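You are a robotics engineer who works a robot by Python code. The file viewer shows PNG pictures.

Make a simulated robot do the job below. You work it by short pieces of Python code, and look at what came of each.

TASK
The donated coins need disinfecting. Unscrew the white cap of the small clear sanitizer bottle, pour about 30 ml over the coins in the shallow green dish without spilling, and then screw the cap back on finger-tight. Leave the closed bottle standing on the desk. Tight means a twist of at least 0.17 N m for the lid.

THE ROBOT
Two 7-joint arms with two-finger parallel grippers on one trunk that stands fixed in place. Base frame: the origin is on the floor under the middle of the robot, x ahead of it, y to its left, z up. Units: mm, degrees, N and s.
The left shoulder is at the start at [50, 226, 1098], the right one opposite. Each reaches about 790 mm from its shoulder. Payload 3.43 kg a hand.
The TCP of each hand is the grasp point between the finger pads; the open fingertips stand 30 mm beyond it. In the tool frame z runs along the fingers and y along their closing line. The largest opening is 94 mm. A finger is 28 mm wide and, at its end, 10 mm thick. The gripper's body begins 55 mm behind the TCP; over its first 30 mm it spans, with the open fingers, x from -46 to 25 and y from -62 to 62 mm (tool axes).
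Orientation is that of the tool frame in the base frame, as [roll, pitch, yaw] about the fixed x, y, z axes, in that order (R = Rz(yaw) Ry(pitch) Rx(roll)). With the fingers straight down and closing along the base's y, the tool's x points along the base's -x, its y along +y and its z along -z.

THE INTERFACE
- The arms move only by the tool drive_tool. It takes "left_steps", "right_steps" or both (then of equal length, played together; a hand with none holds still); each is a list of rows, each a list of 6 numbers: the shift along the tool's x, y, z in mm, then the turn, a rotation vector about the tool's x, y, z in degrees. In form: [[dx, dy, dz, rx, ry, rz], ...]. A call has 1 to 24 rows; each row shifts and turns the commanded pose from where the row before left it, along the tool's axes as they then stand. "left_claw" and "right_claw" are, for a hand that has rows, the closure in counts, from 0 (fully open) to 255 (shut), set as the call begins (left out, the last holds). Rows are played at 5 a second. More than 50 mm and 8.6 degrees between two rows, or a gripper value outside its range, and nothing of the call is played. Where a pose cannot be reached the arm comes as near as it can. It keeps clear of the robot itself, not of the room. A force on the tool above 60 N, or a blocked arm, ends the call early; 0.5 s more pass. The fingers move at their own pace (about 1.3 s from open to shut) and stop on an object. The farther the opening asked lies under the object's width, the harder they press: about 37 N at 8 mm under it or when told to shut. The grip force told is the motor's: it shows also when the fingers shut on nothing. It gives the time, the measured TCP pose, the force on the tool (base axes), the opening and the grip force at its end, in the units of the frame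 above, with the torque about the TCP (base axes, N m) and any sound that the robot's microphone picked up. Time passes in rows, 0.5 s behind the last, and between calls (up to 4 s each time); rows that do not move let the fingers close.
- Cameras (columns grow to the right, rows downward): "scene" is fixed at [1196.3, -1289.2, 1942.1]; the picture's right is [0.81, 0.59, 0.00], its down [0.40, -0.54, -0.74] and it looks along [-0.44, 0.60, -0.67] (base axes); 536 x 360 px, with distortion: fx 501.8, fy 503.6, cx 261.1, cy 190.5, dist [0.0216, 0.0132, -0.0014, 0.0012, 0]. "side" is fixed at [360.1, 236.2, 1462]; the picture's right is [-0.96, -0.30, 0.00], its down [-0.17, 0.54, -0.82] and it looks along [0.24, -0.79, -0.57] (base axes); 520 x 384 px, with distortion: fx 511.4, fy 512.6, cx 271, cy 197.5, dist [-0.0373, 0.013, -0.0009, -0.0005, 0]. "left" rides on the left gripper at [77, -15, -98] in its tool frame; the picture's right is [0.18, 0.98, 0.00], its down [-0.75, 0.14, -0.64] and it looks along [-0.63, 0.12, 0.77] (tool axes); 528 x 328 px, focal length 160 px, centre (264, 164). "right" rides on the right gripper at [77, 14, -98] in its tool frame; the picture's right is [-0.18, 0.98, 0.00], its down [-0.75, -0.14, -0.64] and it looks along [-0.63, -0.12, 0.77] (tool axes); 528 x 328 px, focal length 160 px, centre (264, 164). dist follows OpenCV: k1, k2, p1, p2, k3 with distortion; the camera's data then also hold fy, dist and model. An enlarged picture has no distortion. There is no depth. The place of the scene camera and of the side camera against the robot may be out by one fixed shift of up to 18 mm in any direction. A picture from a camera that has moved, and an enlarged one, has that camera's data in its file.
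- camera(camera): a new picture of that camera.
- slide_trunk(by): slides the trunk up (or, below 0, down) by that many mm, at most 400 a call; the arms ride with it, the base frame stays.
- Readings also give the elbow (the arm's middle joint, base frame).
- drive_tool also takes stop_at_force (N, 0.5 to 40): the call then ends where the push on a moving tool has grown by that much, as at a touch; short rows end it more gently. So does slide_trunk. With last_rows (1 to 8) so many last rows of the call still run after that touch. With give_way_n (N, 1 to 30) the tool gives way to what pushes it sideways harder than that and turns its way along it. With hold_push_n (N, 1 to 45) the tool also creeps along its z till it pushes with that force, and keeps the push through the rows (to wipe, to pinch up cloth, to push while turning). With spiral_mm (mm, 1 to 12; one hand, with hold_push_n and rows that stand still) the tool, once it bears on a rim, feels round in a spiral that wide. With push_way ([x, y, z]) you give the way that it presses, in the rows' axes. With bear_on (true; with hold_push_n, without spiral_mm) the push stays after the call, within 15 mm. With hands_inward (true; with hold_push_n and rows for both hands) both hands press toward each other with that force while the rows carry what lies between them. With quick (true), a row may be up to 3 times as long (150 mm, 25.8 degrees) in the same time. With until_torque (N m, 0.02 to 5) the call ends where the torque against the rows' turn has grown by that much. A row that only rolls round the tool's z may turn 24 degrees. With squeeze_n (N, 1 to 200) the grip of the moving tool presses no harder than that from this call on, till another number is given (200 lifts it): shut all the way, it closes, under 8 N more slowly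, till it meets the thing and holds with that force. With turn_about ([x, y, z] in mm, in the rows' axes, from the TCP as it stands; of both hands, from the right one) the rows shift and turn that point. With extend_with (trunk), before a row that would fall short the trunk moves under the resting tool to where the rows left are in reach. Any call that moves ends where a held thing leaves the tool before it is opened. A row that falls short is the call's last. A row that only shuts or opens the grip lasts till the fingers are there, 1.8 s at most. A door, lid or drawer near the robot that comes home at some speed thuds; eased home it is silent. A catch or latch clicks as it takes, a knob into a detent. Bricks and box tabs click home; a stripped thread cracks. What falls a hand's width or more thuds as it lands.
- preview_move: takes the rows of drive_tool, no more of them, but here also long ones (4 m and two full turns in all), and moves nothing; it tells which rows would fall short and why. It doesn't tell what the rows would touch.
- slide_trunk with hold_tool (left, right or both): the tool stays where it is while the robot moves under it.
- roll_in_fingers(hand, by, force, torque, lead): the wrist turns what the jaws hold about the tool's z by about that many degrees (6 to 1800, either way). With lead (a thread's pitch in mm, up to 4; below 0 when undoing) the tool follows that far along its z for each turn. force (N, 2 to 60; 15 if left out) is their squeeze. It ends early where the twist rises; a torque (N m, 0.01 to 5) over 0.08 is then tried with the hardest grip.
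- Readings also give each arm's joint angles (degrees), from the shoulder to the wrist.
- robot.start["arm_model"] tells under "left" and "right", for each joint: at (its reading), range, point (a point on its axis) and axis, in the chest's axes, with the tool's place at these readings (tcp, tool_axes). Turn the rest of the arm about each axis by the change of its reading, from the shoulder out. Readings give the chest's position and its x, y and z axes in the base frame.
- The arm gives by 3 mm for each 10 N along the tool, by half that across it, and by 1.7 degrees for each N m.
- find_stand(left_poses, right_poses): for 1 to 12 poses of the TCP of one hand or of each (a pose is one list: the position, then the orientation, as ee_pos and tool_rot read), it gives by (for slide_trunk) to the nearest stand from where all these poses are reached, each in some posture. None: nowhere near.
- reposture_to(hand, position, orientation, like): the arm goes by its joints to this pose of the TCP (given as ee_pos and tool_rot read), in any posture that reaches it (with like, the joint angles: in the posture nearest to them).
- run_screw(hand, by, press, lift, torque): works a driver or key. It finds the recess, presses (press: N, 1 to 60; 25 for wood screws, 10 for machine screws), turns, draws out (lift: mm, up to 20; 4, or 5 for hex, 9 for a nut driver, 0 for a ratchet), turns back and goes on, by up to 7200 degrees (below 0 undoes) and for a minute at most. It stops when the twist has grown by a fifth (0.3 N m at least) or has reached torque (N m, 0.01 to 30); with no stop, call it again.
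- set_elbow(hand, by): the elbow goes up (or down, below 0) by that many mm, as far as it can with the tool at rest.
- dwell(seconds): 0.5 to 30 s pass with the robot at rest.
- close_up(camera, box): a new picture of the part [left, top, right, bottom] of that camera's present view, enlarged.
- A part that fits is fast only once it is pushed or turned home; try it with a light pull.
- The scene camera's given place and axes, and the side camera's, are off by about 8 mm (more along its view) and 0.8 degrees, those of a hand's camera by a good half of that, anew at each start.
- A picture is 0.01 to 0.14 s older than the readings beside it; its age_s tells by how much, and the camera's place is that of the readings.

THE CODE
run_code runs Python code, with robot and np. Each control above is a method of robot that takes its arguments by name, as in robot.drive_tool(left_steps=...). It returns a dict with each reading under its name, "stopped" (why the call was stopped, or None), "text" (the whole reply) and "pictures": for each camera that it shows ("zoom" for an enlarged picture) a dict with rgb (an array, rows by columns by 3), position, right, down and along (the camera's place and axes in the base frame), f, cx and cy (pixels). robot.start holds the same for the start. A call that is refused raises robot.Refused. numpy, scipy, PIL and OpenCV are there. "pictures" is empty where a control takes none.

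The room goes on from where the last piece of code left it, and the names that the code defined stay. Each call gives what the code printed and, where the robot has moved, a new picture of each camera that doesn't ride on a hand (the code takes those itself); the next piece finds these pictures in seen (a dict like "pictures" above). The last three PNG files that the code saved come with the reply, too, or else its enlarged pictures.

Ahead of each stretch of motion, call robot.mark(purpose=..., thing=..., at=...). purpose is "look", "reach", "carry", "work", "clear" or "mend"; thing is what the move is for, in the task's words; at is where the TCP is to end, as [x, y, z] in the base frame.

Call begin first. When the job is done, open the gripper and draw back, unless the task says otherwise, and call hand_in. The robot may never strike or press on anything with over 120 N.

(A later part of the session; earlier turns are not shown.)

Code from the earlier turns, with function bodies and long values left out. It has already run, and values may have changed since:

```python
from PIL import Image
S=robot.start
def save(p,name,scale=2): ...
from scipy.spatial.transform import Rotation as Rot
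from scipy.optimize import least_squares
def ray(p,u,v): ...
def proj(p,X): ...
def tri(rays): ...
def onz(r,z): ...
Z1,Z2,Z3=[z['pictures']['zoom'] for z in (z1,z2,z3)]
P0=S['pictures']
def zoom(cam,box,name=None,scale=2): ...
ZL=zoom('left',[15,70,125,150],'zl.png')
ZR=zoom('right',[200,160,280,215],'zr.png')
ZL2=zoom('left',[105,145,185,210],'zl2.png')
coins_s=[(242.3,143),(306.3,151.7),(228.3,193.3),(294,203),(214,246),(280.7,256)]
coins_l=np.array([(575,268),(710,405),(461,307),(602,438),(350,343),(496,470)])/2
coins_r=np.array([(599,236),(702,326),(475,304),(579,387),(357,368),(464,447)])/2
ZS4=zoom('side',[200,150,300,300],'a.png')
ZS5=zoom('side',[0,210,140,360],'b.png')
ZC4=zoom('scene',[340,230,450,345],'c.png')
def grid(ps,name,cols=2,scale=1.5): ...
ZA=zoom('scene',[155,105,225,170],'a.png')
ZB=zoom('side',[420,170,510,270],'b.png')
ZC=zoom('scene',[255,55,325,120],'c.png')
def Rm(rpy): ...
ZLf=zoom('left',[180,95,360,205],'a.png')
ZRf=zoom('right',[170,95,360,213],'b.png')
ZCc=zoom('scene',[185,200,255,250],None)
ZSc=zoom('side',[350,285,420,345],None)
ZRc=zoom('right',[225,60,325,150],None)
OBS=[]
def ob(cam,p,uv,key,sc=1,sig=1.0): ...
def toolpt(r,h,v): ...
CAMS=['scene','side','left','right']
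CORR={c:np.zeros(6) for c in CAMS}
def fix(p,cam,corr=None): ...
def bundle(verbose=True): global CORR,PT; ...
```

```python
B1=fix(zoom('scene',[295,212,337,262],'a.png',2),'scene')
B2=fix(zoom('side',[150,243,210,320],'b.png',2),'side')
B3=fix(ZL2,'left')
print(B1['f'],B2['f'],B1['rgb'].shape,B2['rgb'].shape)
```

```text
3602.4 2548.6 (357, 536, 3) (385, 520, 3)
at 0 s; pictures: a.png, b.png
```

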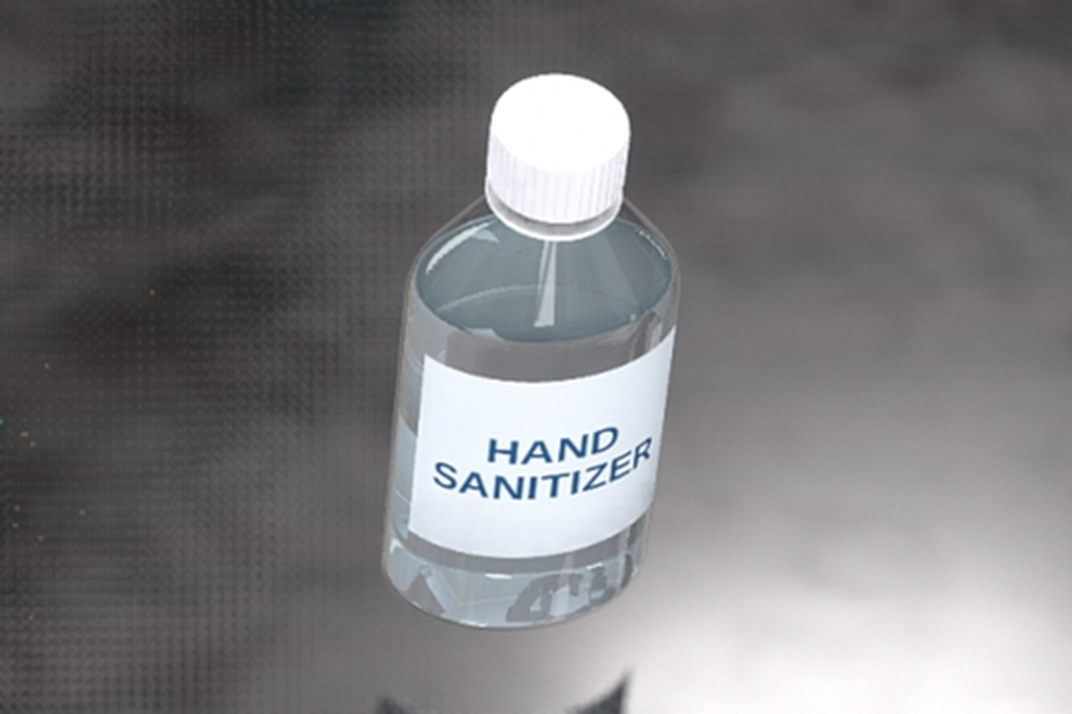

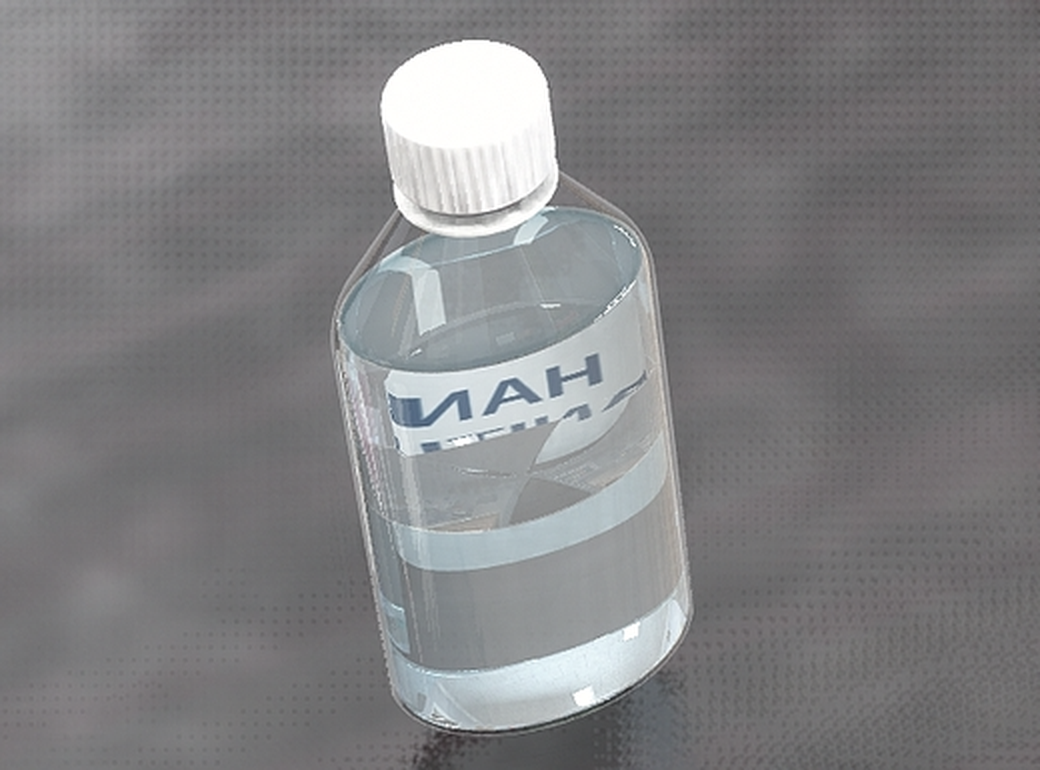

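```python
from PIL import ImageDraw
def fit_ell(data,x0,circle=False,fixz=None):
    def res(x):
        cx,cy,z,a,b,th=x
        if circle: b=a
        if fixz is not None: z=fixz
        r=[]
        for p,pts in data:
            for uv in pts:
                X=onz(ray(p,uv[0]/2,uv[1]/2),z)
                d=X[:2]-[cx,cy];c,s=np.cos(np.radians(th)),np.sin(np.radians(th))
                u=d@[c,s];v=d@[-s,c]
                q=np.hypot(u/a,v/b)
                g=np.hypot(u/a**2,v/b**2)/q
                r.append((q-1)/g)
        return np.array(r)
    s=least_squares(res,x0);return s.x,np.std(s.fun)
liq=[(B1,[(416,287),(425,308),(460,330),(520,341),(580,337),(630,318),(664,290),(671,262),(660,238),(630,220),(480,221),(440,243),(420,270)]),
(B2,[(338,322),(350,350),(390,368),(440,372),(520,358),(580,328),(625,290),(642,255),(630,225),(590,209),(555,207),(425,237),(380,262),(350,293)]),
(B3,[(364,320),(375,350),(420,385),(470,410),(495,414),(385,301),(430,305),(480,325)])]
L=fit_ell(liq,[713,-338,850,28,18,40]);print(L)
capd=[(B1,[(490,122),(500,93),(525,78),(558,73),(595,82),(622,105),(630,130),(615,160),(565,175),(520,165)]),(B2,[(381,103),(392,72),(430,48),(475,40),(520,50),(545,72),(550,95),(530,125),(460,149),(410,140)])]
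C=fit_ell(capd,[713,-338,894,15,15,0],True);print(C)
def ring(c,z,a,b=None,th=0,n=60):
    b=b or a;t=np.linspace(0,2*np.pi,n);c_,s_=np.cos(np.radians(th)),np.sin(np.radians(th))
    u=a*np.cos(t);v=b*np.sin(t)
    return np.stack([c[0]+u*c_-v*s_,c[1]+u*s_+v*c_,np.full(n,z)],1)
def overlay(p,curves,name,scale=2):
    im=Image.fromarray(np.asarray(p['rgb']).astype(np.uint8));im=im.resize((int(im.width*scale),int(im.height*scale)),Image.LANCZOS)
    d=ImageDraw.Draw(im)
    cols=['red','lime','yellow','magenta','cyan','orange']
    for i,c in enumerate(curves):
        uv=proj(p,c)*scale
        if len(uv)==1: d.ellipse([uv[0,0]-3,uv[0,1]-3,uv[0,0]+3,uv[0,1]+3],outline=cols[i%6])
        else: d.line([tuple(x) for x in uv],fill=cols[i%6],width=1)
    im.save(name)
c=C[0][:2];l=L[0]
cur=[ring(c,C[0][2],C[0][3]),ring(c,C[0][2]-16,C[0][3]),ring(c,C[0][2]-20,C[0][3]-.5),ring(c,l[2],l[3],l[4],l[5]),ring(c,760,l[3]+1.5,l[4]+1.5,l[5]),ring(c,l[2]+2,l[3]+1.5,l[4]+1.5,l[5])]
overlay(B1,cur,'a.png');overlay(B2,cur,'b.png');overlay(B3,cur,'c.png')
```

```text
(array([ 713.55, -337.74,  848.9 ,   27.23,   18.74,   49.82]), np.float64(0.4451682126291095))
(array([  713.49,  -337.96,   893.01,    14.41,    15.  , -2683.35]), np.float64(0.2704389985696627))
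at 0 s; pictures: a.png, b.png, c.png
```

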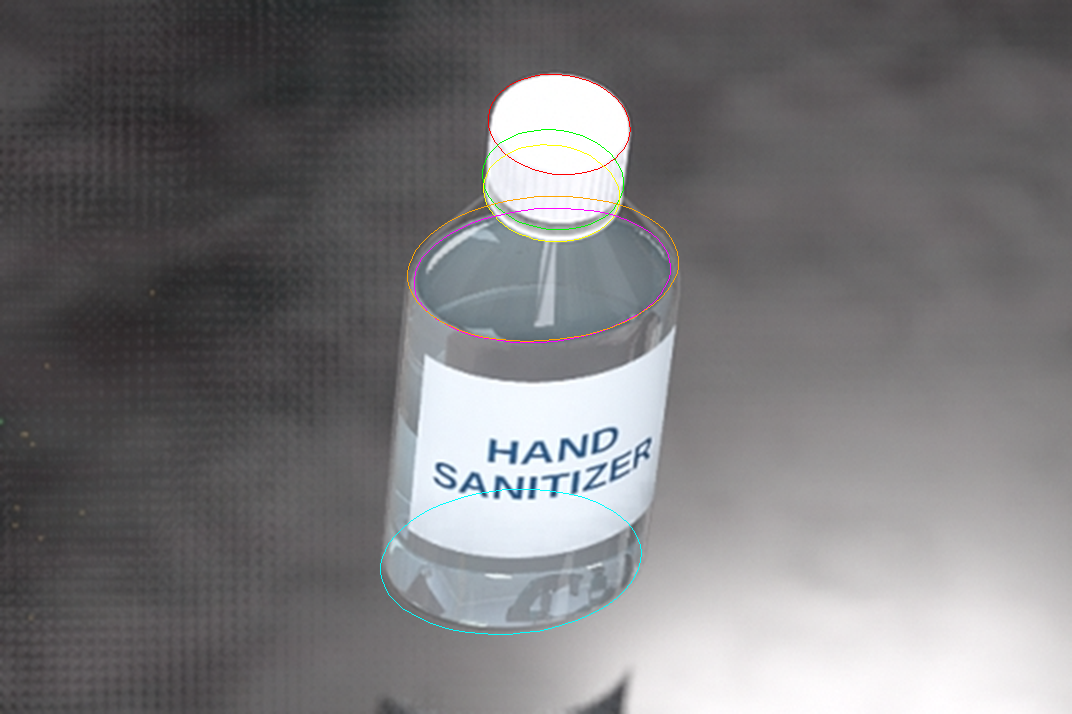

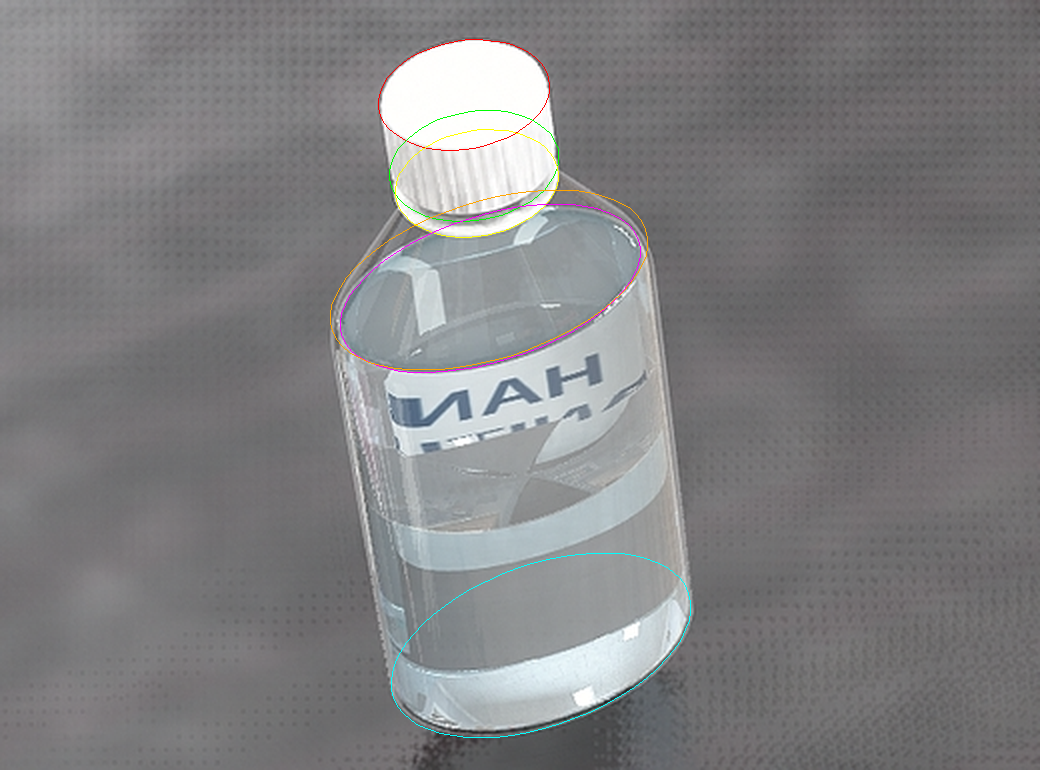

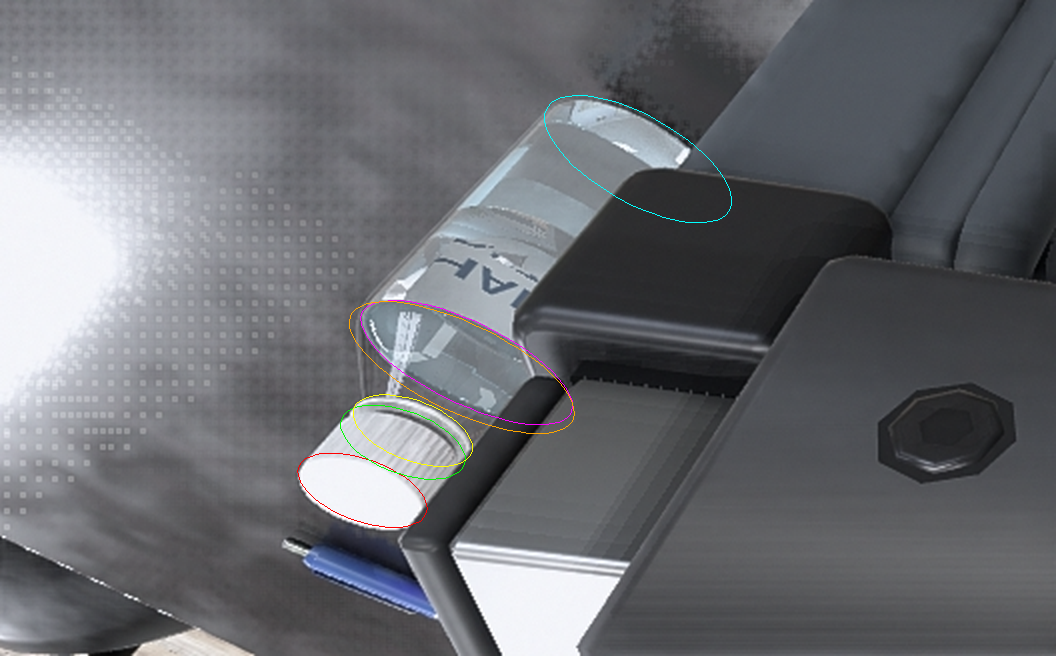

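```python
BOT=np.array([713.5,-337.9]);DESK=758.0
def Rside(head,pitch):
    # fingers along heading, pitched down by pitch, camera (tool x) up
    h,p=np.radians([head,pitch])
    z=np.array([np.cos(h)*np.cos(p),np.sin(h)*np.cos(p),-np.sin(p)])
    x=np.array([np.cos(h)*np.sin(p),np.sin(h)*np.sin(p),np.cos(p)])
    return np.stack([x,np.cross(z,x),z],1)
def Rdown(xhead):
    h=np.radians(xhead);x=np.array([np.cos(h),np.sin(h),0]);z=np.array([0,0,-1.])
    return np.stack([x,np.cross(z,x),z],1)
def rpy(R): return Rot.from_matrix(R).as_euler('xyz',degrees=True)
def pose(p,R): return [float(v) for v in list(p)+list(rpy(R))]
for head in (50,47,44,40):
  for pit in (10,18):
    R=Rside(head,pit);p=np.array([*BOT,818])-8*R[:,2]
    try:
        r=robot.find_stand(right_poses=[pose(p,R)]);print(head,pit,r['text'])
    except robot.Refused as e: print(head,pit,'ref',e)
Z3f=fix(Z3,'scene');ZRf_=fix(ZR,'right');ZLf_=fix(ZL,'left')
for a,b,c in zip([(210,96),(358,116),(318,297),(158,272)],[(612,143),(848,362),(452,545),(204,378)],[(520,143),(846,478),(505,577),(140,277)]):
    print(tri([ray(Z3f,*a),ray(ZRf_,b[0]/2,b[1]/2),ray(ZLf_,c[0]/2,c[1]/2)]))
```

```text
50 10 by: None
50 18 by: None
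47 10 by: None
47 18 by: None
44 10 by: None
44 18 by: None
40 10 by: None
40 18 by: None
(array([ 514.86, -472.15,  771.46]), [0.5, 0.3, 0.7])
(array([ 608.23, -427.46,  771.43]), [0.9, 1.0, 0.2])
(array([ 674.76, -563.73,  767.72]), [0.3, 0.8, 0.7])
(array([ 580.71, -608.21,  769.22]), [0.8, 2.1, 1.7])
at 0 s; pictures: scene, side
```

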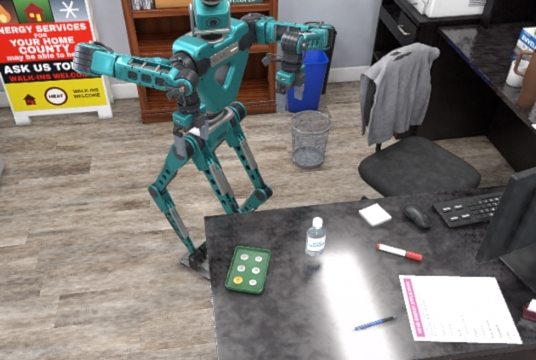

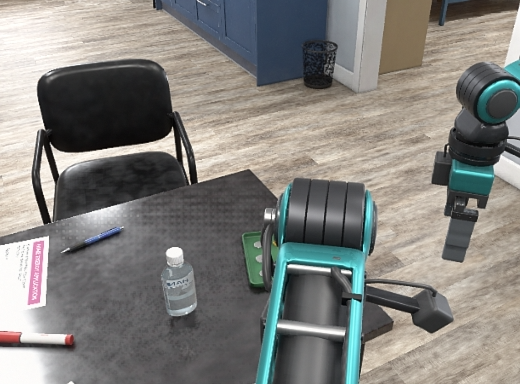

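```python
AM=S['arm_model']
def fk(h,q,chestz,full=False):
    m=AM[h];R=np.eye(3);t=np.zeros(3);pts=[]
    for i in range(7):
        a=np.array(m['axis'][i]);a=a/np.linalg.norm(a);p=np.array(m['point'][i])
        pts.append(R@p+t)
        Ri=Rot.from_rotvec(a*np.radians(q[i]-m['at'][i])).as_matrix()
        t=R@(p-Ri@p)+t;R=R@Ri
    off=np.array([0,0,chestz])
    P=R@np.array(m['tcp'])+t+off;Rt=R@np.array(m['tool_axes']).T
    return (P,Rt,np.array(pts)+off) if full else (P,Rt)
def ik(h,P,R,q0,chestz,w=0.02):
    lo,hi=np.array(AM[h]['range']).T
    q0=np.clip(q0,lo+.01,hi-.01)
    def res(q):
        p,r=fk(h,q,chestz)
        return np.concatenate([p-P,3*Rot.from_matrix(r@R.T).as_rotvec(degrees=True),w*(q-q0)])
    s=least_squares(res,q0,bounds=(lo,hi));return s.x,np.linalg.norm(s.fun[:6])
rng=np.random.default_rng(0)
def iks(h,P,R,chestz,n=12):
    lo,hi=np.array(AM[h]['range']).T;out=[]
    for i in range(n):
        q,e=ik(h,P,R,rng.uniform(lo,hi),chestz,0.002);out.append((e,q))
    return sorted(out,key=lambda a:a[0])
for head in (50,45,40,30):
    R=Rside(head,10);p=np.array([*BOT,818])-8*R[:,2]
    o=iks('right',p,R,973,8)
    print(head,[(round(e,1),q.round(0)) for e,q in o[:3]])
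for head in (35,30,20,10,0,-20,-40):
    R=Rside(head,10);p=np.array([*BOT,818])-8*R[:,2]
    r=robot.find_stand(right_poses=[pose(p,R)]);print(head,pose(p,R),r['text'])
```

```text
50 [(np.float64(7.8), array([  75.,   22.,   58.,    8., -149.,   76.,  -97.])), (np.float64(7.8), array([  80.,   28., -132.,    8.,   39.,   69., -102.])), (np.float64(7.8), array([  74.,   23.,   43.,    8., -134.,   75.,  -96.]))]
45 [(np.float64(0.0), array([  80.,   14.,  105.,   22.,  164.,   80., -102.])), (np.float64(0.0), array([  80.,   14.,  105.,   22.,  164.,   80., -102.])), (np.float64(0.0), array([ 70.,  34., -52.,  22., -39.,  60., -91.]))]
40 [(np.float64(0.0), array([ 59.,  17.,  25.,  37.,  64., -71., 101.])), (np.float64(0.0), array([ 69.,  41., -67.,  37., -23.,  46., -90.])), (np.float64(0.0), array([  94.,   15.,  147.,   37.,  124.,   73., -116.]))]
30 [(np.float64(0.0), array([ 100.,    9.,  147.,   54.,  132.,   68., -124.])), (np.float64(0.0), array([  91.,   46., -122.,   54., -135.,  -29.,   57.])), (np.float64(0.0), array([  50.,   14.,   23.,   54., -119.,   62.,  -68.]))]
35 [707.0463417271072, -342.41890017170897, 819.3891854213355, -179.99999999999994, -79.99999999999999, 34.99999999999997] by: None
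30 [706.6770517443805, -341.8392310120488, 819.3891854213355, -179.99999999999997, -80.0, 29.999999999999964] by: -100.0
20 [706.0966673728134, -340.5945927106677, 819.3891854213355, 180.0, -80.0, 19.99999999999999] by: -100.0
10 [705.7412295168564, -339.26808057330265, 819.3891854213355, 180.0, -80.0, 10.000000000000002] by: -100.0
0 [705.6215379759024, -337.9, 819.3891854213355, 180.0, -80.00000000000001, 0.0] by: -100.0
-20 [706.0966673728134, -335.20540728933224, 819.3891854213355, 180.0, -80.0, -20.000000000000004] by: -100.0
-40 [707.4647479461161, -332.8358222275241, 819.3891854213355, 180.0, -80.0, -39.99999999999998] by: -100.0
at 0 s; pictures: scene, side
```

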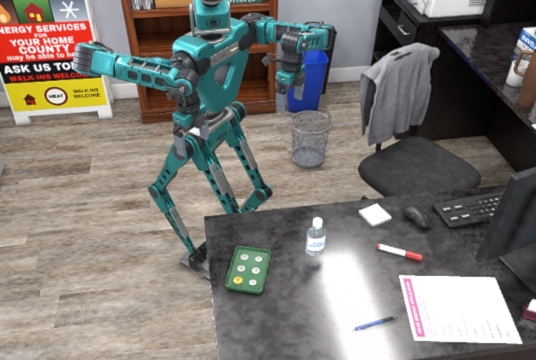

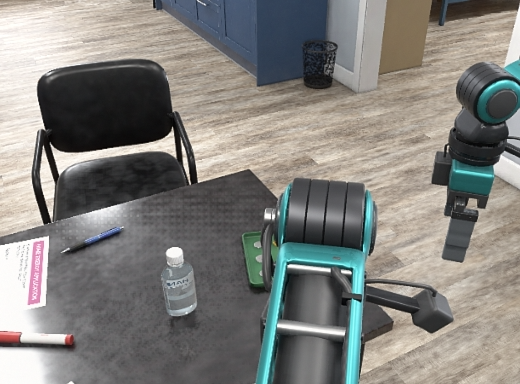

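```python
from scipy.spatial.transform import Slerp, RotationSpline
from scipy.interpolate import CubicSpline, PchipInterpolator
def cur(r,h): return np.array(r[h+'_ee_pos'],float),Rm(r[h+'_tool_rot'])
def rows_from(p0,R0,poses):
    rows=[];p,R=np.array(p0,float),R0
    for P,Q in poses:
        d=R.T@(np.array(P)-p);rv=Rot.from_matrix(R.T@Q).as_rotvec(degrees=True)
        rows.append([float(v) for v in list(d)+list(rv)]);p,R=np.array(P),Q
    return rows
def rowmax(rows):
    a=np.array(rows);return np.linalg.norm(a[:,:3],axis=1).max().round(1),np.linalg.norm(a[:,3:],axis=1).max().round(1)
def sim(h,q,poses,cz,step=1):
    q=np.array(q,float)
    for i,(P,R) in enumerate(poses):
        q,e=ik(h,P,R,q,cz,0.03)
        if i%step==0 or i==len(poses)-1: print(i,np.round(P),q.round(0),round(e,1),'elbow',fk(h,q,cz,True)[2][3].round(0))
    return q
def ease(n,a=0.25):
    t=(np.arange(n)+.5)/n;v=np.minimum(1,np.minimum(t/a,(1-t)/a));s=np.cumsum(v);return s/s[-1]
pR,RR=cur(S,'right');pR=pR-[0,0,125]
HEAD=42;PIT=10;OFF=11
Rg=Rside(HEAD,PIT);pg=np.array([*BOT,818])-OFF*Rg[:,2]
ppre=pg-85*Rg[:,2]+[0,0,25]
print(pg,ppre)
def reach_path(n,head_from=180):
    out=[]
    for s in ease(n,0.12):
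        R=Rside(head_from+(HEAD-head_from)*s,90+(PIT-90)*s)
        P=pR+(ppre-pR)*s+np.array([0,0,40])*np.sin(np.pi*s)
        out.append((P,R))
    return out
path=reach_path(22)+[(pg,Rg)]
q=sim('right',S['right_joint angles'],path,973,2)
rows=rows_from(pR,RR,path);print(rowmax(rows[:-1]))
r=robot.preview_move(right_steps=rows);print(r['text'])
```

```text
[ 705.45 -345.15  819.91] [ 643.24 -401.16  859.67]
0 [ 283. -382.  904.] [ 21. 122. -13. 126. 121. -83.  26.] 0.0 elbow [  12. -487. 1125.]
2 [ 311. -383.  910.] [  4. 125.  -2. 116. 127. -84.  32.] 0.0 elbow [  56. -474. 1149.]
4 [ 349. -385.  917.] [-12. 131.   5. 102. 138. -87.  37.] 0.0 elbow [ 110. -455. 1164.]
6 [ 386. -387.  922.] [-24. 134.   9.  86. 149. -92.  43.] 0.0 elbow [ 156. -441. 1160.]
8 [ 424. -389.  924.] [-36. 136.  12.  71. 160. -97.  49.] 0.0 elbow [ 195. -433. 1142.]
10 [ 461. -391.  921.] [ -48.  132.   25.   58.  164. -101.   61.] 0.0 elbow [ 218. -445. 1100.]
12 [ 499. -393.  915.] [ -62.  128.   44.   48.  164. -101.   74.] 0.0 elbow [ 232. -456. 1055.]
14 [ 536. -395.  904.] [-66. 123.  53.  51. 164. -88.  85.] 12.5 elbow [ 218. -472. 1035.]
16 [ 574. -397.  891.] [-66. 118.  55.  61. 164. -68.  94.] 30.3 elbow [ 196. -487. 1026.]
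18 [ 611. -399.  874.] [-66. 115.  54.  70. 164. -46. 101.] 47.1 elbow [ 185. -495. 1020.]
20 [ 640. -401.  861.] [-66. 115.  52.  75. 164. -29. 108.] 60.0 elbow [ 186. -494. 1020.]
22 [ 705. -345.  820.] [-66. 131.  43.  74. 164. -12. 120.] 90.3 elbow [ 246. -447. 1044.]
(np.float64(20.5), np.float64(8.2))
every row is in reach
at 0 s; pictures: scene, side
```

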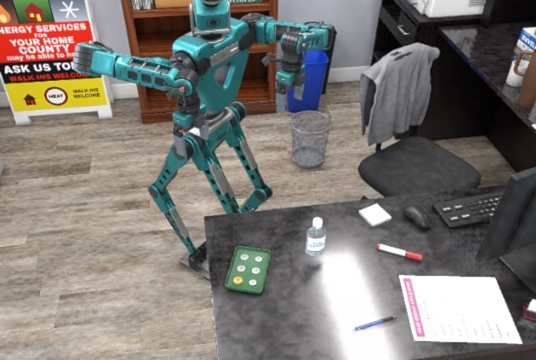

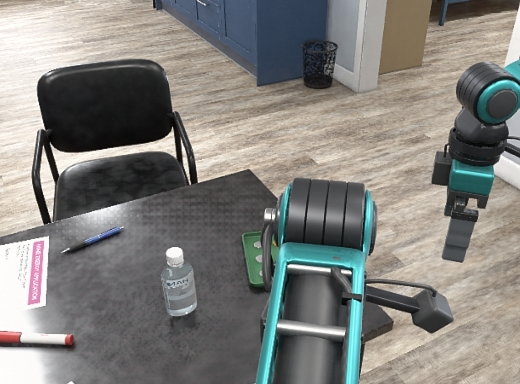

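```python
def ik_sw(h,P,R,q0,cz,sw):
    # sw: elbow swivel from straight down (0) through outward (90) to up (180)
    lo,hi=np.array(AM[h]['range']).T
    sh=np.array(AM[h]['point'][1])+[0,0,cz]
    W=np.array(P)-190*R[:,2];u=(W-sh)/np.linalg.norm(W-sh)
    dn=np.array([0,0,-1.]);dn=dn-u*(dn@u);dn/=np.linalg.norm(dn)
    out=np.cross(dn,u)*(1 if h=='right' else -1)
    want=np.cos(np.radians(sw))*dn+np.sin(np.radians(sw))*out
    def res(q):
        p,r,pts=fk(h,q,cz,True);e=pts[3]-sh;e=e-u*(e@u);e/=np.linalg.norm(e)
        return np.concatenate([p-P,3*Rot.from_matrix(r@R.T).as_rotvec(degrees=True),30*(e-want),0.001*(q-q0)])
    s=least_squares(res,np.clip(q0,lo+.01,hi-.01),bounds=(lo,hi));return s.x,np.linalg.norm(s.fun[:9])
M=np.array([480,-60,830.])
DISH=np.array([594.7,-517.9])
keys={'pre':(ppre,Rg),'grasp':(pg,Rg),'M':(M,Rside(50,10)),'M30':(M,Rside(30,10)),
 'p0':(np.array([*DISH,850])-30*np.array([.87,-.5,0]),Rside(-30,10)),
 'p45':(np.array([*DISH,830])-65*np.array([.87,-.5,0]),Rside(-30,55)),
 'p77':(np.array([*DISH,820])-85*np.array([.87,-.5,0]),Rside(-30,87))}
for sw in (45,80,110):
  for seed in ([60,40,-20,40,100,-70,90],[60,40,-20,40,-60,70,-90]):
    q=np.array(seed,float);print('sw',sw)
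    for k,(P,R) in keys.items():
        q,e=ik_sw('right',P,R,q,973,sw);print('  ',k,q.round(0),round(e,1),fk('right',q,973,True)[2][3].round(0))
```

```text
sw 45
   pre [ 50.  47. -20.  54. 117. -60. 109.] 0.0 [ 225. -442.  850.]
   grasp [ 62.  34. -32.  34. 121. -56.  97.] 0.0 [ 284. -389.  866.]
   M [ 22.  33. -28. 121.  53. -38. 172.] 2.4 [ 162. -382.  737.]
   M30 [  8.   5. -17. 128.  20. -53. 172.] 19.8 [ 110. -248.  675.]
   p0 [ 27.   9.  29. 101.   2. -49. 172.] 26.6 [ 200. -283.  715.]
   p45 [  46.   14.   27.   92.   -9. -103.  172.] 28.2 [ 272. -306.  781.]
   p77 [  67.    8.   41.   66.  -40. -115.  161.] 39.8 [ 331. -281.  870.]
sw 45
   pre [ 50.  47. -20.  54. -63.  60. -71.] 0.0 [ 225. -442.  849.]
   grasp [ 62.  34. -32.  34. -59.  56. -83.] 0.0 [ 284. -389.  866.]
   M [  24.   36.  -32.  121. -129.   36.   -3.] 0.0 [ 167. -394.  748.]
   M30 [  17.   24.  -29.  127. -164.   49.   17.] 11.1 [ 148. -339.  708.]
   p0 [  17.   41.   10.  100. -164.   49.   24.] 31.6 [ 134. -428.  762.]
   p45 [  40.   51.  -11.   92. -145.   94.   33.] 0.0 [ 191. -459.  837.]
   p77 [  62.   48.  -26.   66. -130.  114.   27.] 0.0 [ 244. -445.  890.]
sw 80
   pre [ 67.  58. -65.  54. 156. -49.  95.] 0.0 [ 215. -474.  912.]
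   grasp [ 71.  41. -71.  34. 161. -50.  87.] 0.0 [ 282. -409.  901.]
   M [ 72.  55. -92. 121. 164.  17.  91.] 5.4 [ 230. -463.  913.]
   M30 [ 70.  48. -94. 128. 164.  51.  91.] 5.2 [ 253. -439.  897.]
   p0 [ 28.  67. -34. 100. 164.  53.  88.] 19.4 [ 125. -501.  867.]
   p45 [ 48.  10.  28.  92. 164. 102.  -9.] 44.7 [ 282. -287.  786.]
   p77 [ 67.   8.  42.  66. 139. 115. -19.] 51.6 [ 332. -280.  871.]
sw 80
   pre [ 67.  58. -65.  54. -24.  49. -85.] 0.0 [ 215. -474.  912.]
   grasp [ 71.  41. -71.  34. -19.  50. -93.] 0.0 [ 282. -409.  901.]
   M [  58.   54.  -75.  121.   11.  -17. -122.] 0.0 [ 216. -461.  874.]
   M30 [ 62.  48. -84. 128. -11. -50. -98.] 0.0 [ 243. -438.  872.]
   p0 [ 36.  70. -41. 101.  -4. -54. -97.] 0.0 [ 129. -508.  890.]
   p45 [  72.   71.  -64.   92.   58.  -75. -129.] 0.0 [ 162. -507.  945.]
   p77 [  86.   60.  -76.   66.   82.  -96. -145.] 0.0 [ 221. -478.  967.]
sw 110
   pre [ 74.  59. -77.  54. 164. -47.  93.] 11.8 [ 216. -477.  930.]
   grasp [ 74.  41. -77.  33. 164. -50.  88.] 12.7 [ 285. -409.  910.]
   M [  99.   50. -124.  121.  137.   26.  131.] 0.0 [ 259. -446.  996.]
   M30 [  98.   41. -124.  128.  162.   57.  115.] 0.0 [ 288. -414.  997.]
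   p0 [  89.   76. -110.  100.  164.   54.  114.] 22.6 [ 142. -516.  964.]
   p45 [ 120.   77. -147.   91.  164.   10.  136.] 125.7 [ 127. -519.  998.]
   p77 [  99.   31. -147.    8.  145. -100.  172.] 62.0 [ 314. -375.  996.]
sw 110
   pre [  92.   58. -114.   54.   16.   48. -103.] 0.0 [ 225. -475.  972.]
   grasp [  82.   41. -107.   34.   17.   50. -104.] 0.0 [ 290. -409.  934.]
   M [  99.   50. -124.  121.  -43.  -26.  -49.] 0.0 [ 259. -446.  996.]
   M30 [  98.   41. -124.  128.  -18.  -57.  -65.] 0.0 [ 288. -414.  997.]
   p0 [ 111.   72. -133.  101.   -2.  -55.  -68.] 0.0 [ 155. -510.  999.]
   p45 [ 130.   66. -141.   92.   74.  -55. -120.] 0.0 [ 164. -498. 1048.]
   p77 [ 116.   56. -127.   66.  107.  -80. -146.] 0.0 [ 219. -469. 1041.]
at 0 s; pictures: none, as the robot has not moved
```

```python
PL,PR_,PS=fix(P0['left'],'left'),fix(P0['right'],'right'),fix(P0['scene'],'scene')
print('chair hub',tri([ray(PL,697/2,250/2),ray(PR_,872/2,193/2)]))
print('cloth low corner',tri([ray(PL,808/2,245/2),ray(PS,367.5,143)]))
for z in (850,950,1050): print('cloth top left if z',z,onz(ray(PS,361,75),z), proj(PL,onz(ray(PS,361,75),z))*2)
qpre,e=ik_sw('right',ppre,Rg,np.array([67,58,-65,54,-24,49,-85.]),973,85)
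q0=np.array(S['right_joint angles'])
for s in np.linspace(0,1,11):
    p,R,pts=fk('right',q0+(qpre-q0)*s,973,True)
    print(round(s,1),p.round(0),'z',R[:,2],'cam',(p+R@[77,14,-98]).round(0),'wrist',pts[5].round(0),'elbow',pts[3].round(0))
print(qpre)
```

```text
chair hub (array([726.26, 634.98,  83.14]), [9.0, 9.0])
cloth low corner (array([495.08, 501.37, 587.41]), [4.2, 4.2])
cloth top left if z 850 [377.22 580.79 850.  ] [[1121.81  263.54]]
cloth top left if z 950 [452.59 408.92 950.  ] [[1017.95  358.98]]
cloth top left if z 1050 [ 527.95  237.06 1050.  ] [[870.97 494.04]]
0.0 [ 279. -381.  904.] z [ 0.  0. -1.] cam [ 202. -367. 1002.] wrist [ 279. -381. 1094.] elbow [   6. -487. 1122.]
0.1 [ 357. -429.  909.] z [ 0.34 -0.02 -0.94] cam [ 250. -423.  975.] wrist [ 292. -426. 1088.] elbow [   8. -503. 1090.]
0.2 [ 422. -481.  924.] z [ 0.61 -0.08 -0.79] cam [ 300. -483.  954.] wrist [ 306. -467. 1073.] elbow [  16. -516. 1059.]
0.3 [ 473. -530.  940.] z [ 0.8  -0.15 -0.59] cam [ 348. -543.  941.] wrist [ 321. -502. 1051.] elbow [  29. -524. 1028.]
0.4 [ 513. -565.  954.] z [ 0.91 -0.19 -0.37] cam [ 392. -594.  937.] wrist [ 340. -529. 1024.] elbow [  47. -529. 1000.]
0.5 [ 547. -581.  962.] z [ 0.97 -0.18 -0.17] cam [ 433. -630.  941.] wrist [ 362. -547.  994.] elbow [  69. -529.  975.]
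0.6 [ 577. -575.  963.] z [ 1.   -0.09 -0.01] cam [ 472. -642.  951.] wrist [ 388. -557.  965.] elbow [  95. -526.  954.]
0.7 [ 605. -547.  954.] z [0.99 0.06 0.09] cam [ 510. -629.  963.] wrist [ 416. -559.  938.] elbow [ 124. -519.  938.]
0.8 [ 627. -502.  934.] z [0.96 0.27 0.09] cam [ 546. -590.  971.] wrist [ 445. -553.  916.] elbow [ 154. -508.  927.]
0.9 [ 641. -450.  901.] z [0.87 0.49 0.01] cam [ 574. -532.  968.] wrist [ 475. -542.  900.] elbow [ 185. -494.  922.]
1.0 [ 643. -401.  860.] z [ 0.73  0.66 -0.17] cam [ 591. -467.  953.] wrist [ 504. -526.  893.] elbow [ 215. -476.  922.]
[ 70.87  58.98 -72.76  54.09 -17.15  47.77 -87.87]
at 0 s; pictures: none, as the robot has not moved
```

```python
def show(r,keys=('ee_pos','tool_rot','force','ft_torque','width','gripper_force','joint angles','elbow'),hands=('left','right')):
    print('t',r['clock'],'stopped',r['stopped'],'chest',r.get('chest position'))
    for h in hands:
        print(' ',h,{k:r.get(h+'_'+k) for k in keys if r.get(h+'_'+k) is not None})
robot.mark(purpose='reach',thing='small clear sanitizer bottle',at=[float(v) for v in pg])
r=robot.slide_trunk(by=-124);show(r)
r=robot.reposture_to(hand='right',position=[float(v) for v in ppre],orientation=[float(v) for v in rpy(Rg)],like=[float(v) for v in qpre]);print(r['text'])
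H1=robot.camera(camera='right')['pictures']['right'];save(H1,'a.png')
```

```text
t 2.1 stopped None chest [0.0, 1.4, 975.2]
  left {'ee_pos': [408.1, -38.8, 927.7], 'tool_rot': [179.9, 0.0, 180.0], 'force': [0.1, 0.5, 0.2], 'ft_torque': [0.03, 0.01, -0.03], 'width': 94.0, 'gripper_force': 0.0, 'joint angles': [97.6, 5.1, -72.4, 85.2, 96.4, -108.7, 82.3], 'elbow': [350.5, 230.6, 1019.8]}
  right {'ee_pos': [279.3, -381.4, 904.7], 'tool_rot': [179.9, 0.0, 180.0], 'force': [-0.1, -0.4, 0.2], 'ft_torque': [0.0, -0.02, -0.02], 'width': 94.3, 'gripper_force': 0.1, 'joint angles': [23.7, 121.5, -14.6, 127.3, 120.1, -82.1, 24.6], 'elbow': [5.4, -486.1, 1123.9]}
clock: 5.7
left_ee_pos: [408.1, -38.7, 927.3]
left_tool_rot: [179.9, 0.0, 180.0]
left_force: [-0.6, -0.4, 0.0]
left_ft_torque: [-0.03, 0.01, 0.04]
left_width: 94.0
left_gripper_force: 0.0
left_joint angles: [97.5, 5.2, -72.4, 85.3, 96.4, -108.7, 82.3]
left_elbow: [350.5, 230.6, 1019.8]
right_ee_pos: [643.9, -401.1, 859.2]
right_tool_rot: [178.1, -79.9, 44.2]
right_force: [-0.8, 0.1, 0.7]
right_ft_torque: [0.02, 0.0, 0.03]
right_width: 94.3
right_gripper_force: 0.0
right_joint angles: [69.1, 58.4, -69.8, 53.6, -19.3, 48.4, -87.6]
right_elbow: [217.2, -474.1, 920.0]
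trunk travel left (down, up): [-1.0, 266.0]
chest position: [-0.1, 1.4, 975.5]
chest axes: [[1.0, 0.0, -0.0001], [0.0, 1.0, 0.0], [0.0001, 0.0, 1.0]]
at 6 s; pictures: scene, side, a.png
```

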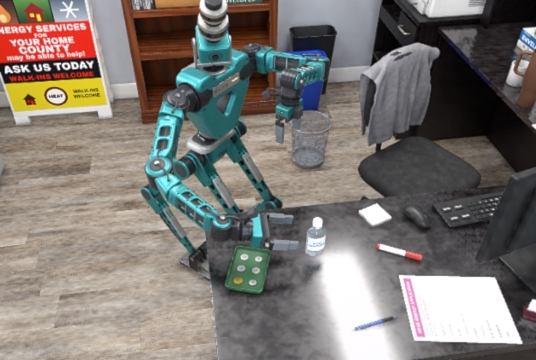

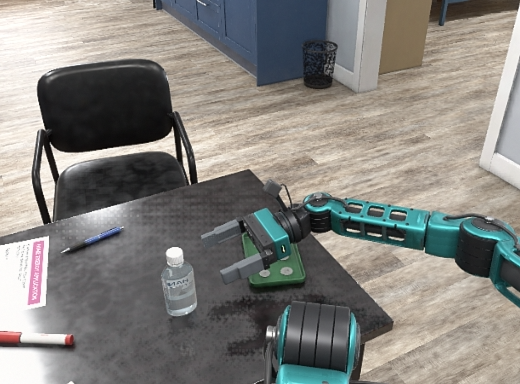

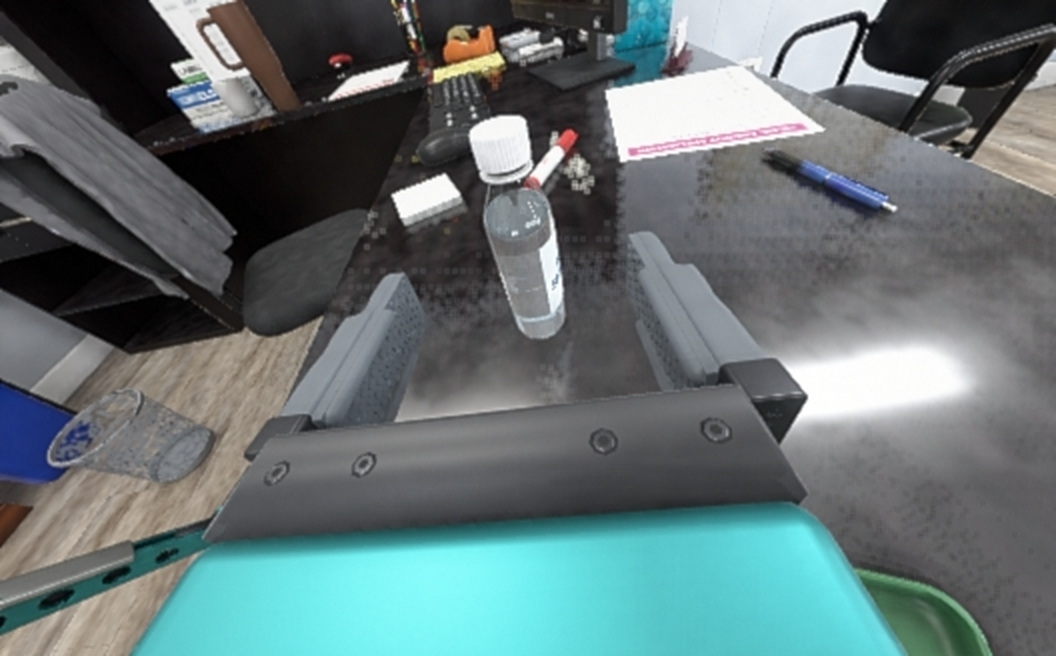

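```python
r1=r
H2=zoom('right',[205,50,315,178],None)
H2f=fix(H2,'right')
l=L[0];c=BOT
cur_=[ring(c,893,14.4),ring(c,878,14.4),ring(c,873,14),ring(c,l[2],l[3],l[4],l[5]),ring(c,760,l[3]+1,l[4]+1,l[5])]
overlay(H2f,cur_,'a.png',2.5)
H3=zoom('right',[290,20,460,120],'b.png')
print(proj(fix(H3,'right'),[PT['p1'],PT['p2'],PT['penring'],PT['penend']])*2)
G1=zoom('side',[190,210,270,290],'c.png')
print(proj(fix(G1,'side'),[toolpt(r1,'right',v) for v in [(14,47,30),(14,-47,30),(-14,47,30),(-14,-47,30)]])*2)
```

```text
[[771.71 307.3 ]
 [134.92 393.83]
 [783.92 456.26]
 [988.39 554.66]]
[[243.4  274.05]
 [415.17 580.03]
 [278.31 377.46]
 [449.47 685.6 ]]
at 6 s; pictures: a.png, b.png, c.png
```

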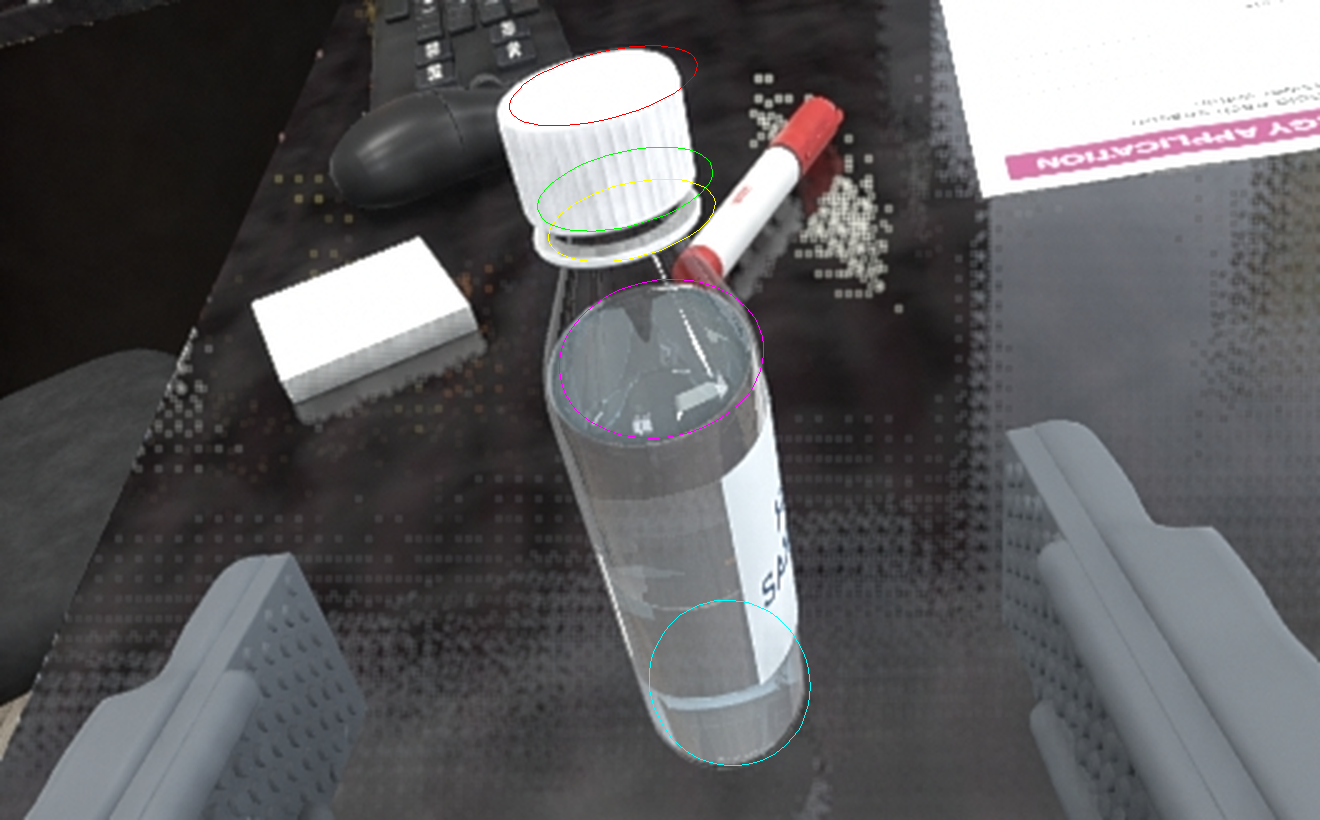

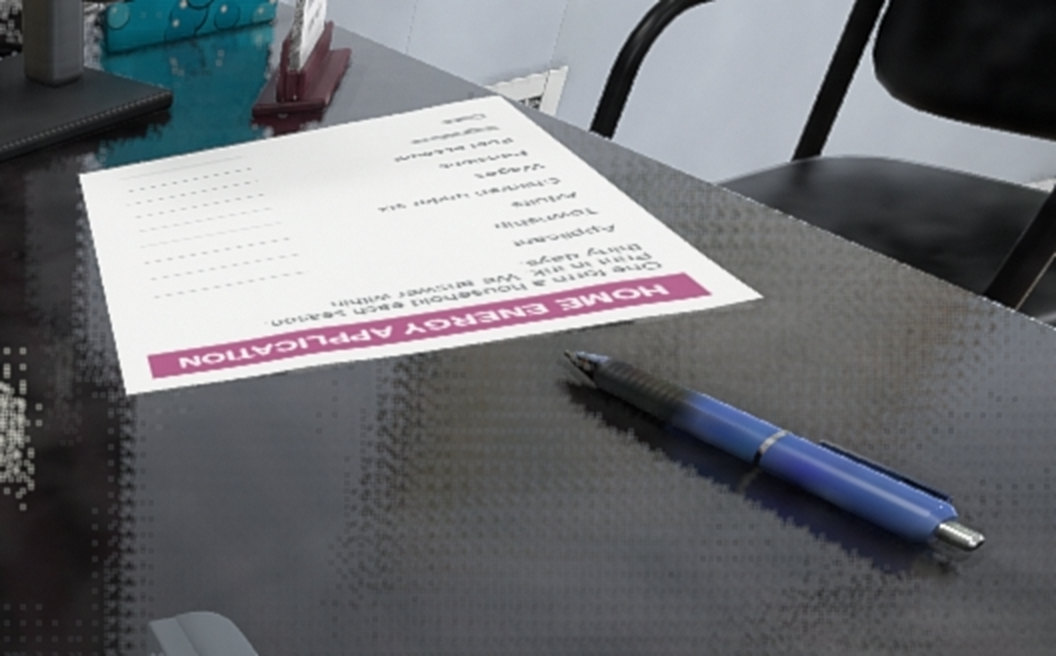

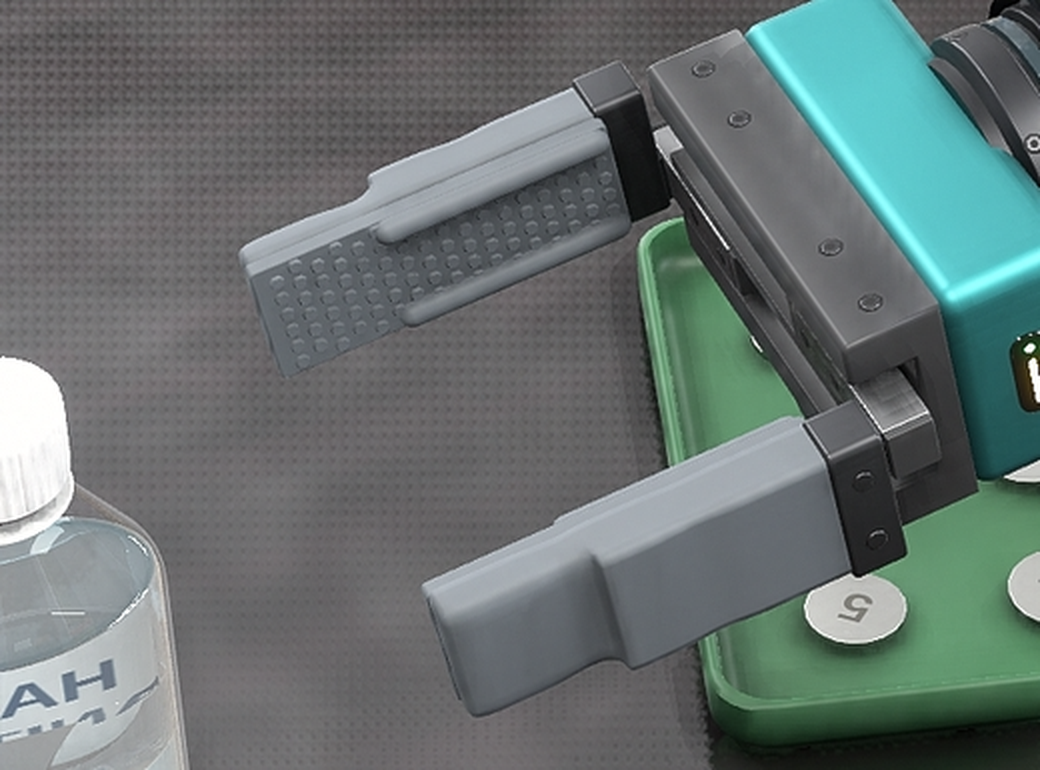

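```python
ob('right',H2,(591,89),'cap',2.5,1.0)
for uv,k in zip([(762,296),(127,395),(769,447),(982,542)],['p1','p2','penring','penend']): ob('right',H3,uv,k,2,1.5)
for uv,v in zip([(246,274),(421,585),(285,378)],[(14,47,30),(14,-47,30),(-14,47,30)]): ob('side',G1,uv,toolpt(r1,'right',v),2,3)
ob('side',G1,(855,608),'c1',2,1)
bundle(False)
B1=fix(robot.close_up(camera='scene',box=[295,212,337,262])['pictures']['zoom'],'scene')
B2=fix(robot.close_up(camera='side',box=[150,243,210,320])['pictures']['zoom'],'side')
B3=fix(ZL2,'left');H2f=fix(H2,'right')
liq=[(B1,liq[0][1]),(B2,liq[1][1]),(B3,liq[2][1]),(H2f,[np.array(p)*0.8 for p in [(552,385),(565,420),(600,441),(650,446),(700,431),(740,398),(755,355),(742,315),(700,288),(650,285),(600,308),(566,345)]])]
L=fit_ell(liq,[713,-338,850,28,18,40]);print(L)
capd=[(B1,capd[0][1]),(B2,capd[1][1]),(H2f,[np.array(p)*0.8 for p in [(497,108),(515,76),(570,55),(630,47),(670,55),(680,72),(520,129)]])]
C=fit_ell(capd,[713,-338,894,15,15,0],True);print(C)
```

```text
cost 26.877026592796227 {'scene': array([ 3.9 , -1.1 , 16.93,  0.59,  0.1 , -0.18]), 'side': array([-1.45, 10.08, -9.01,  0.23, -0.1 ,  0.05]), 'left': array([-4.89,  5.09, -0.22,  0.12, -0.22, -0.55]), 'right': array([ 4.13, -0.61,  4.65, -0.28,  0.19,  0.4 ])} [-1.92  8.86 -5.15]
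c0 [ 555.01 -486.54  763.05] [0.73 0.66 0.89]
c1 [ 595.02 -467.57  763.23] [0.66 0.59 0.88]
c2 [ 574.57 -527.12  763.08] [0.79 0.71 0.9 ]
c3 [ 614.69 -508.13  763.07] [0.8  0.68 0.9 ]
c4 [ 594.02 -567.98  763.12] [0.86 0.76 0.92]
c5 [ 634.19 -548.83  763.16] [0.85 0.73 0.91]
cap [ 713.13 -337.4   893.56] [0.56 0.54 0.52]
corner [ 335.81 -422.19  757.71] [0.75 0.91 0.89]
p1 [1087.3  -444.54  758.36] [1.55 1.06 0.99]
p2 [ 962.72 -267.12  757.06] [1.25 0.99 0.91]
penend [ 942.47 -518.2   762.92] [1.27 0.85 1.07]
penring [ 976.15 -468.34  762.53] [1.33 0.89 1.08]
(array([ 713.48, -337.66,  848.54,   27.24,   18.77,   48.32]), np.float64(0.7029680041168634))
(array([  713.34,  -336.99,   893.62,    14.5 ,    15.  , -9540.52]), np.float64(0.9347801887511923))
at 6 s; pictures: 047_zoom.png, 048_zoom.png
```

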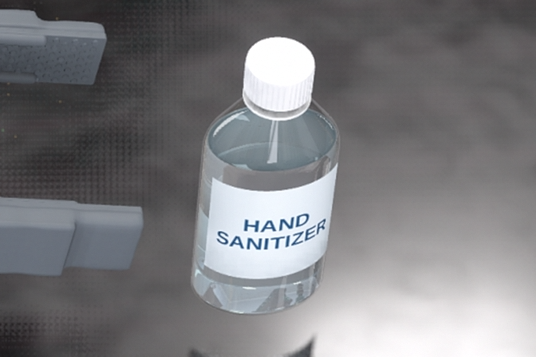

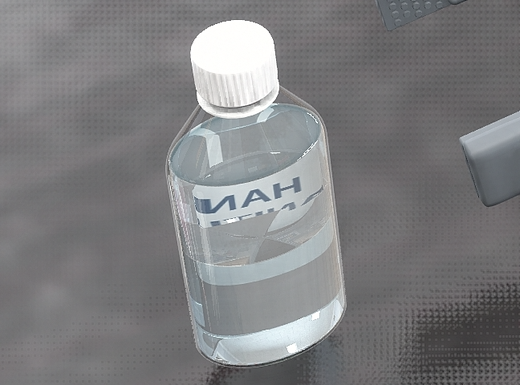

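```python
BOT=np.array([713.2,-337.4]);OFF=14
def lin(p0,R0,p1,R1,n,a=0.3):
    sl=Slerp([0,1],Rot.from_matrix([R0,R1]))
    return [(np.array(p0)+(np.array(p1)-np.array(p0))*s,sl(min(s,1)).as_matrix()) for s in ease(n,a)]
p0,R0=cur(r1,'right')
for HEAD in (42,44,46,48):
    Rg=Rside(HEAD,PIT);pg=np.array([*BOT,817])-OFF*Rg[:,2]
    path=lin(p0,R0,pg,Rg,7)
    print(HEAD,robot.preview_move(right_steps=rows_from(p0,R0,path))['text'],ik('right',pg,Rg,np.array(r1['right_joint angles']),975.5))
```

```text
42 every row is in reach (array([ 70.25,  41.04, -70.02,  34.35, -19.87,  49.58, -92.6 ]), np.float64(0.013753494649287462))
44 every row is in reach (array([ 71.46,  38.5 , -70.16,  28.42, -19.94,  54.7 , -93.85]), np.float64(0.024384561759194744))
46 every row is in reach (array([ 73.18,  34.7 , -70.39,  19.81, -20.06,  61.06, -95.57]), np.float64(0.05674417285976293))
48 every row is in reach (array([ 75.46,  29.38, -70.82,   8.07, -20.21,  68.28, -97.86]), np.float64(2.2664365173329455))
at 6 s; pictures: scene, side
```

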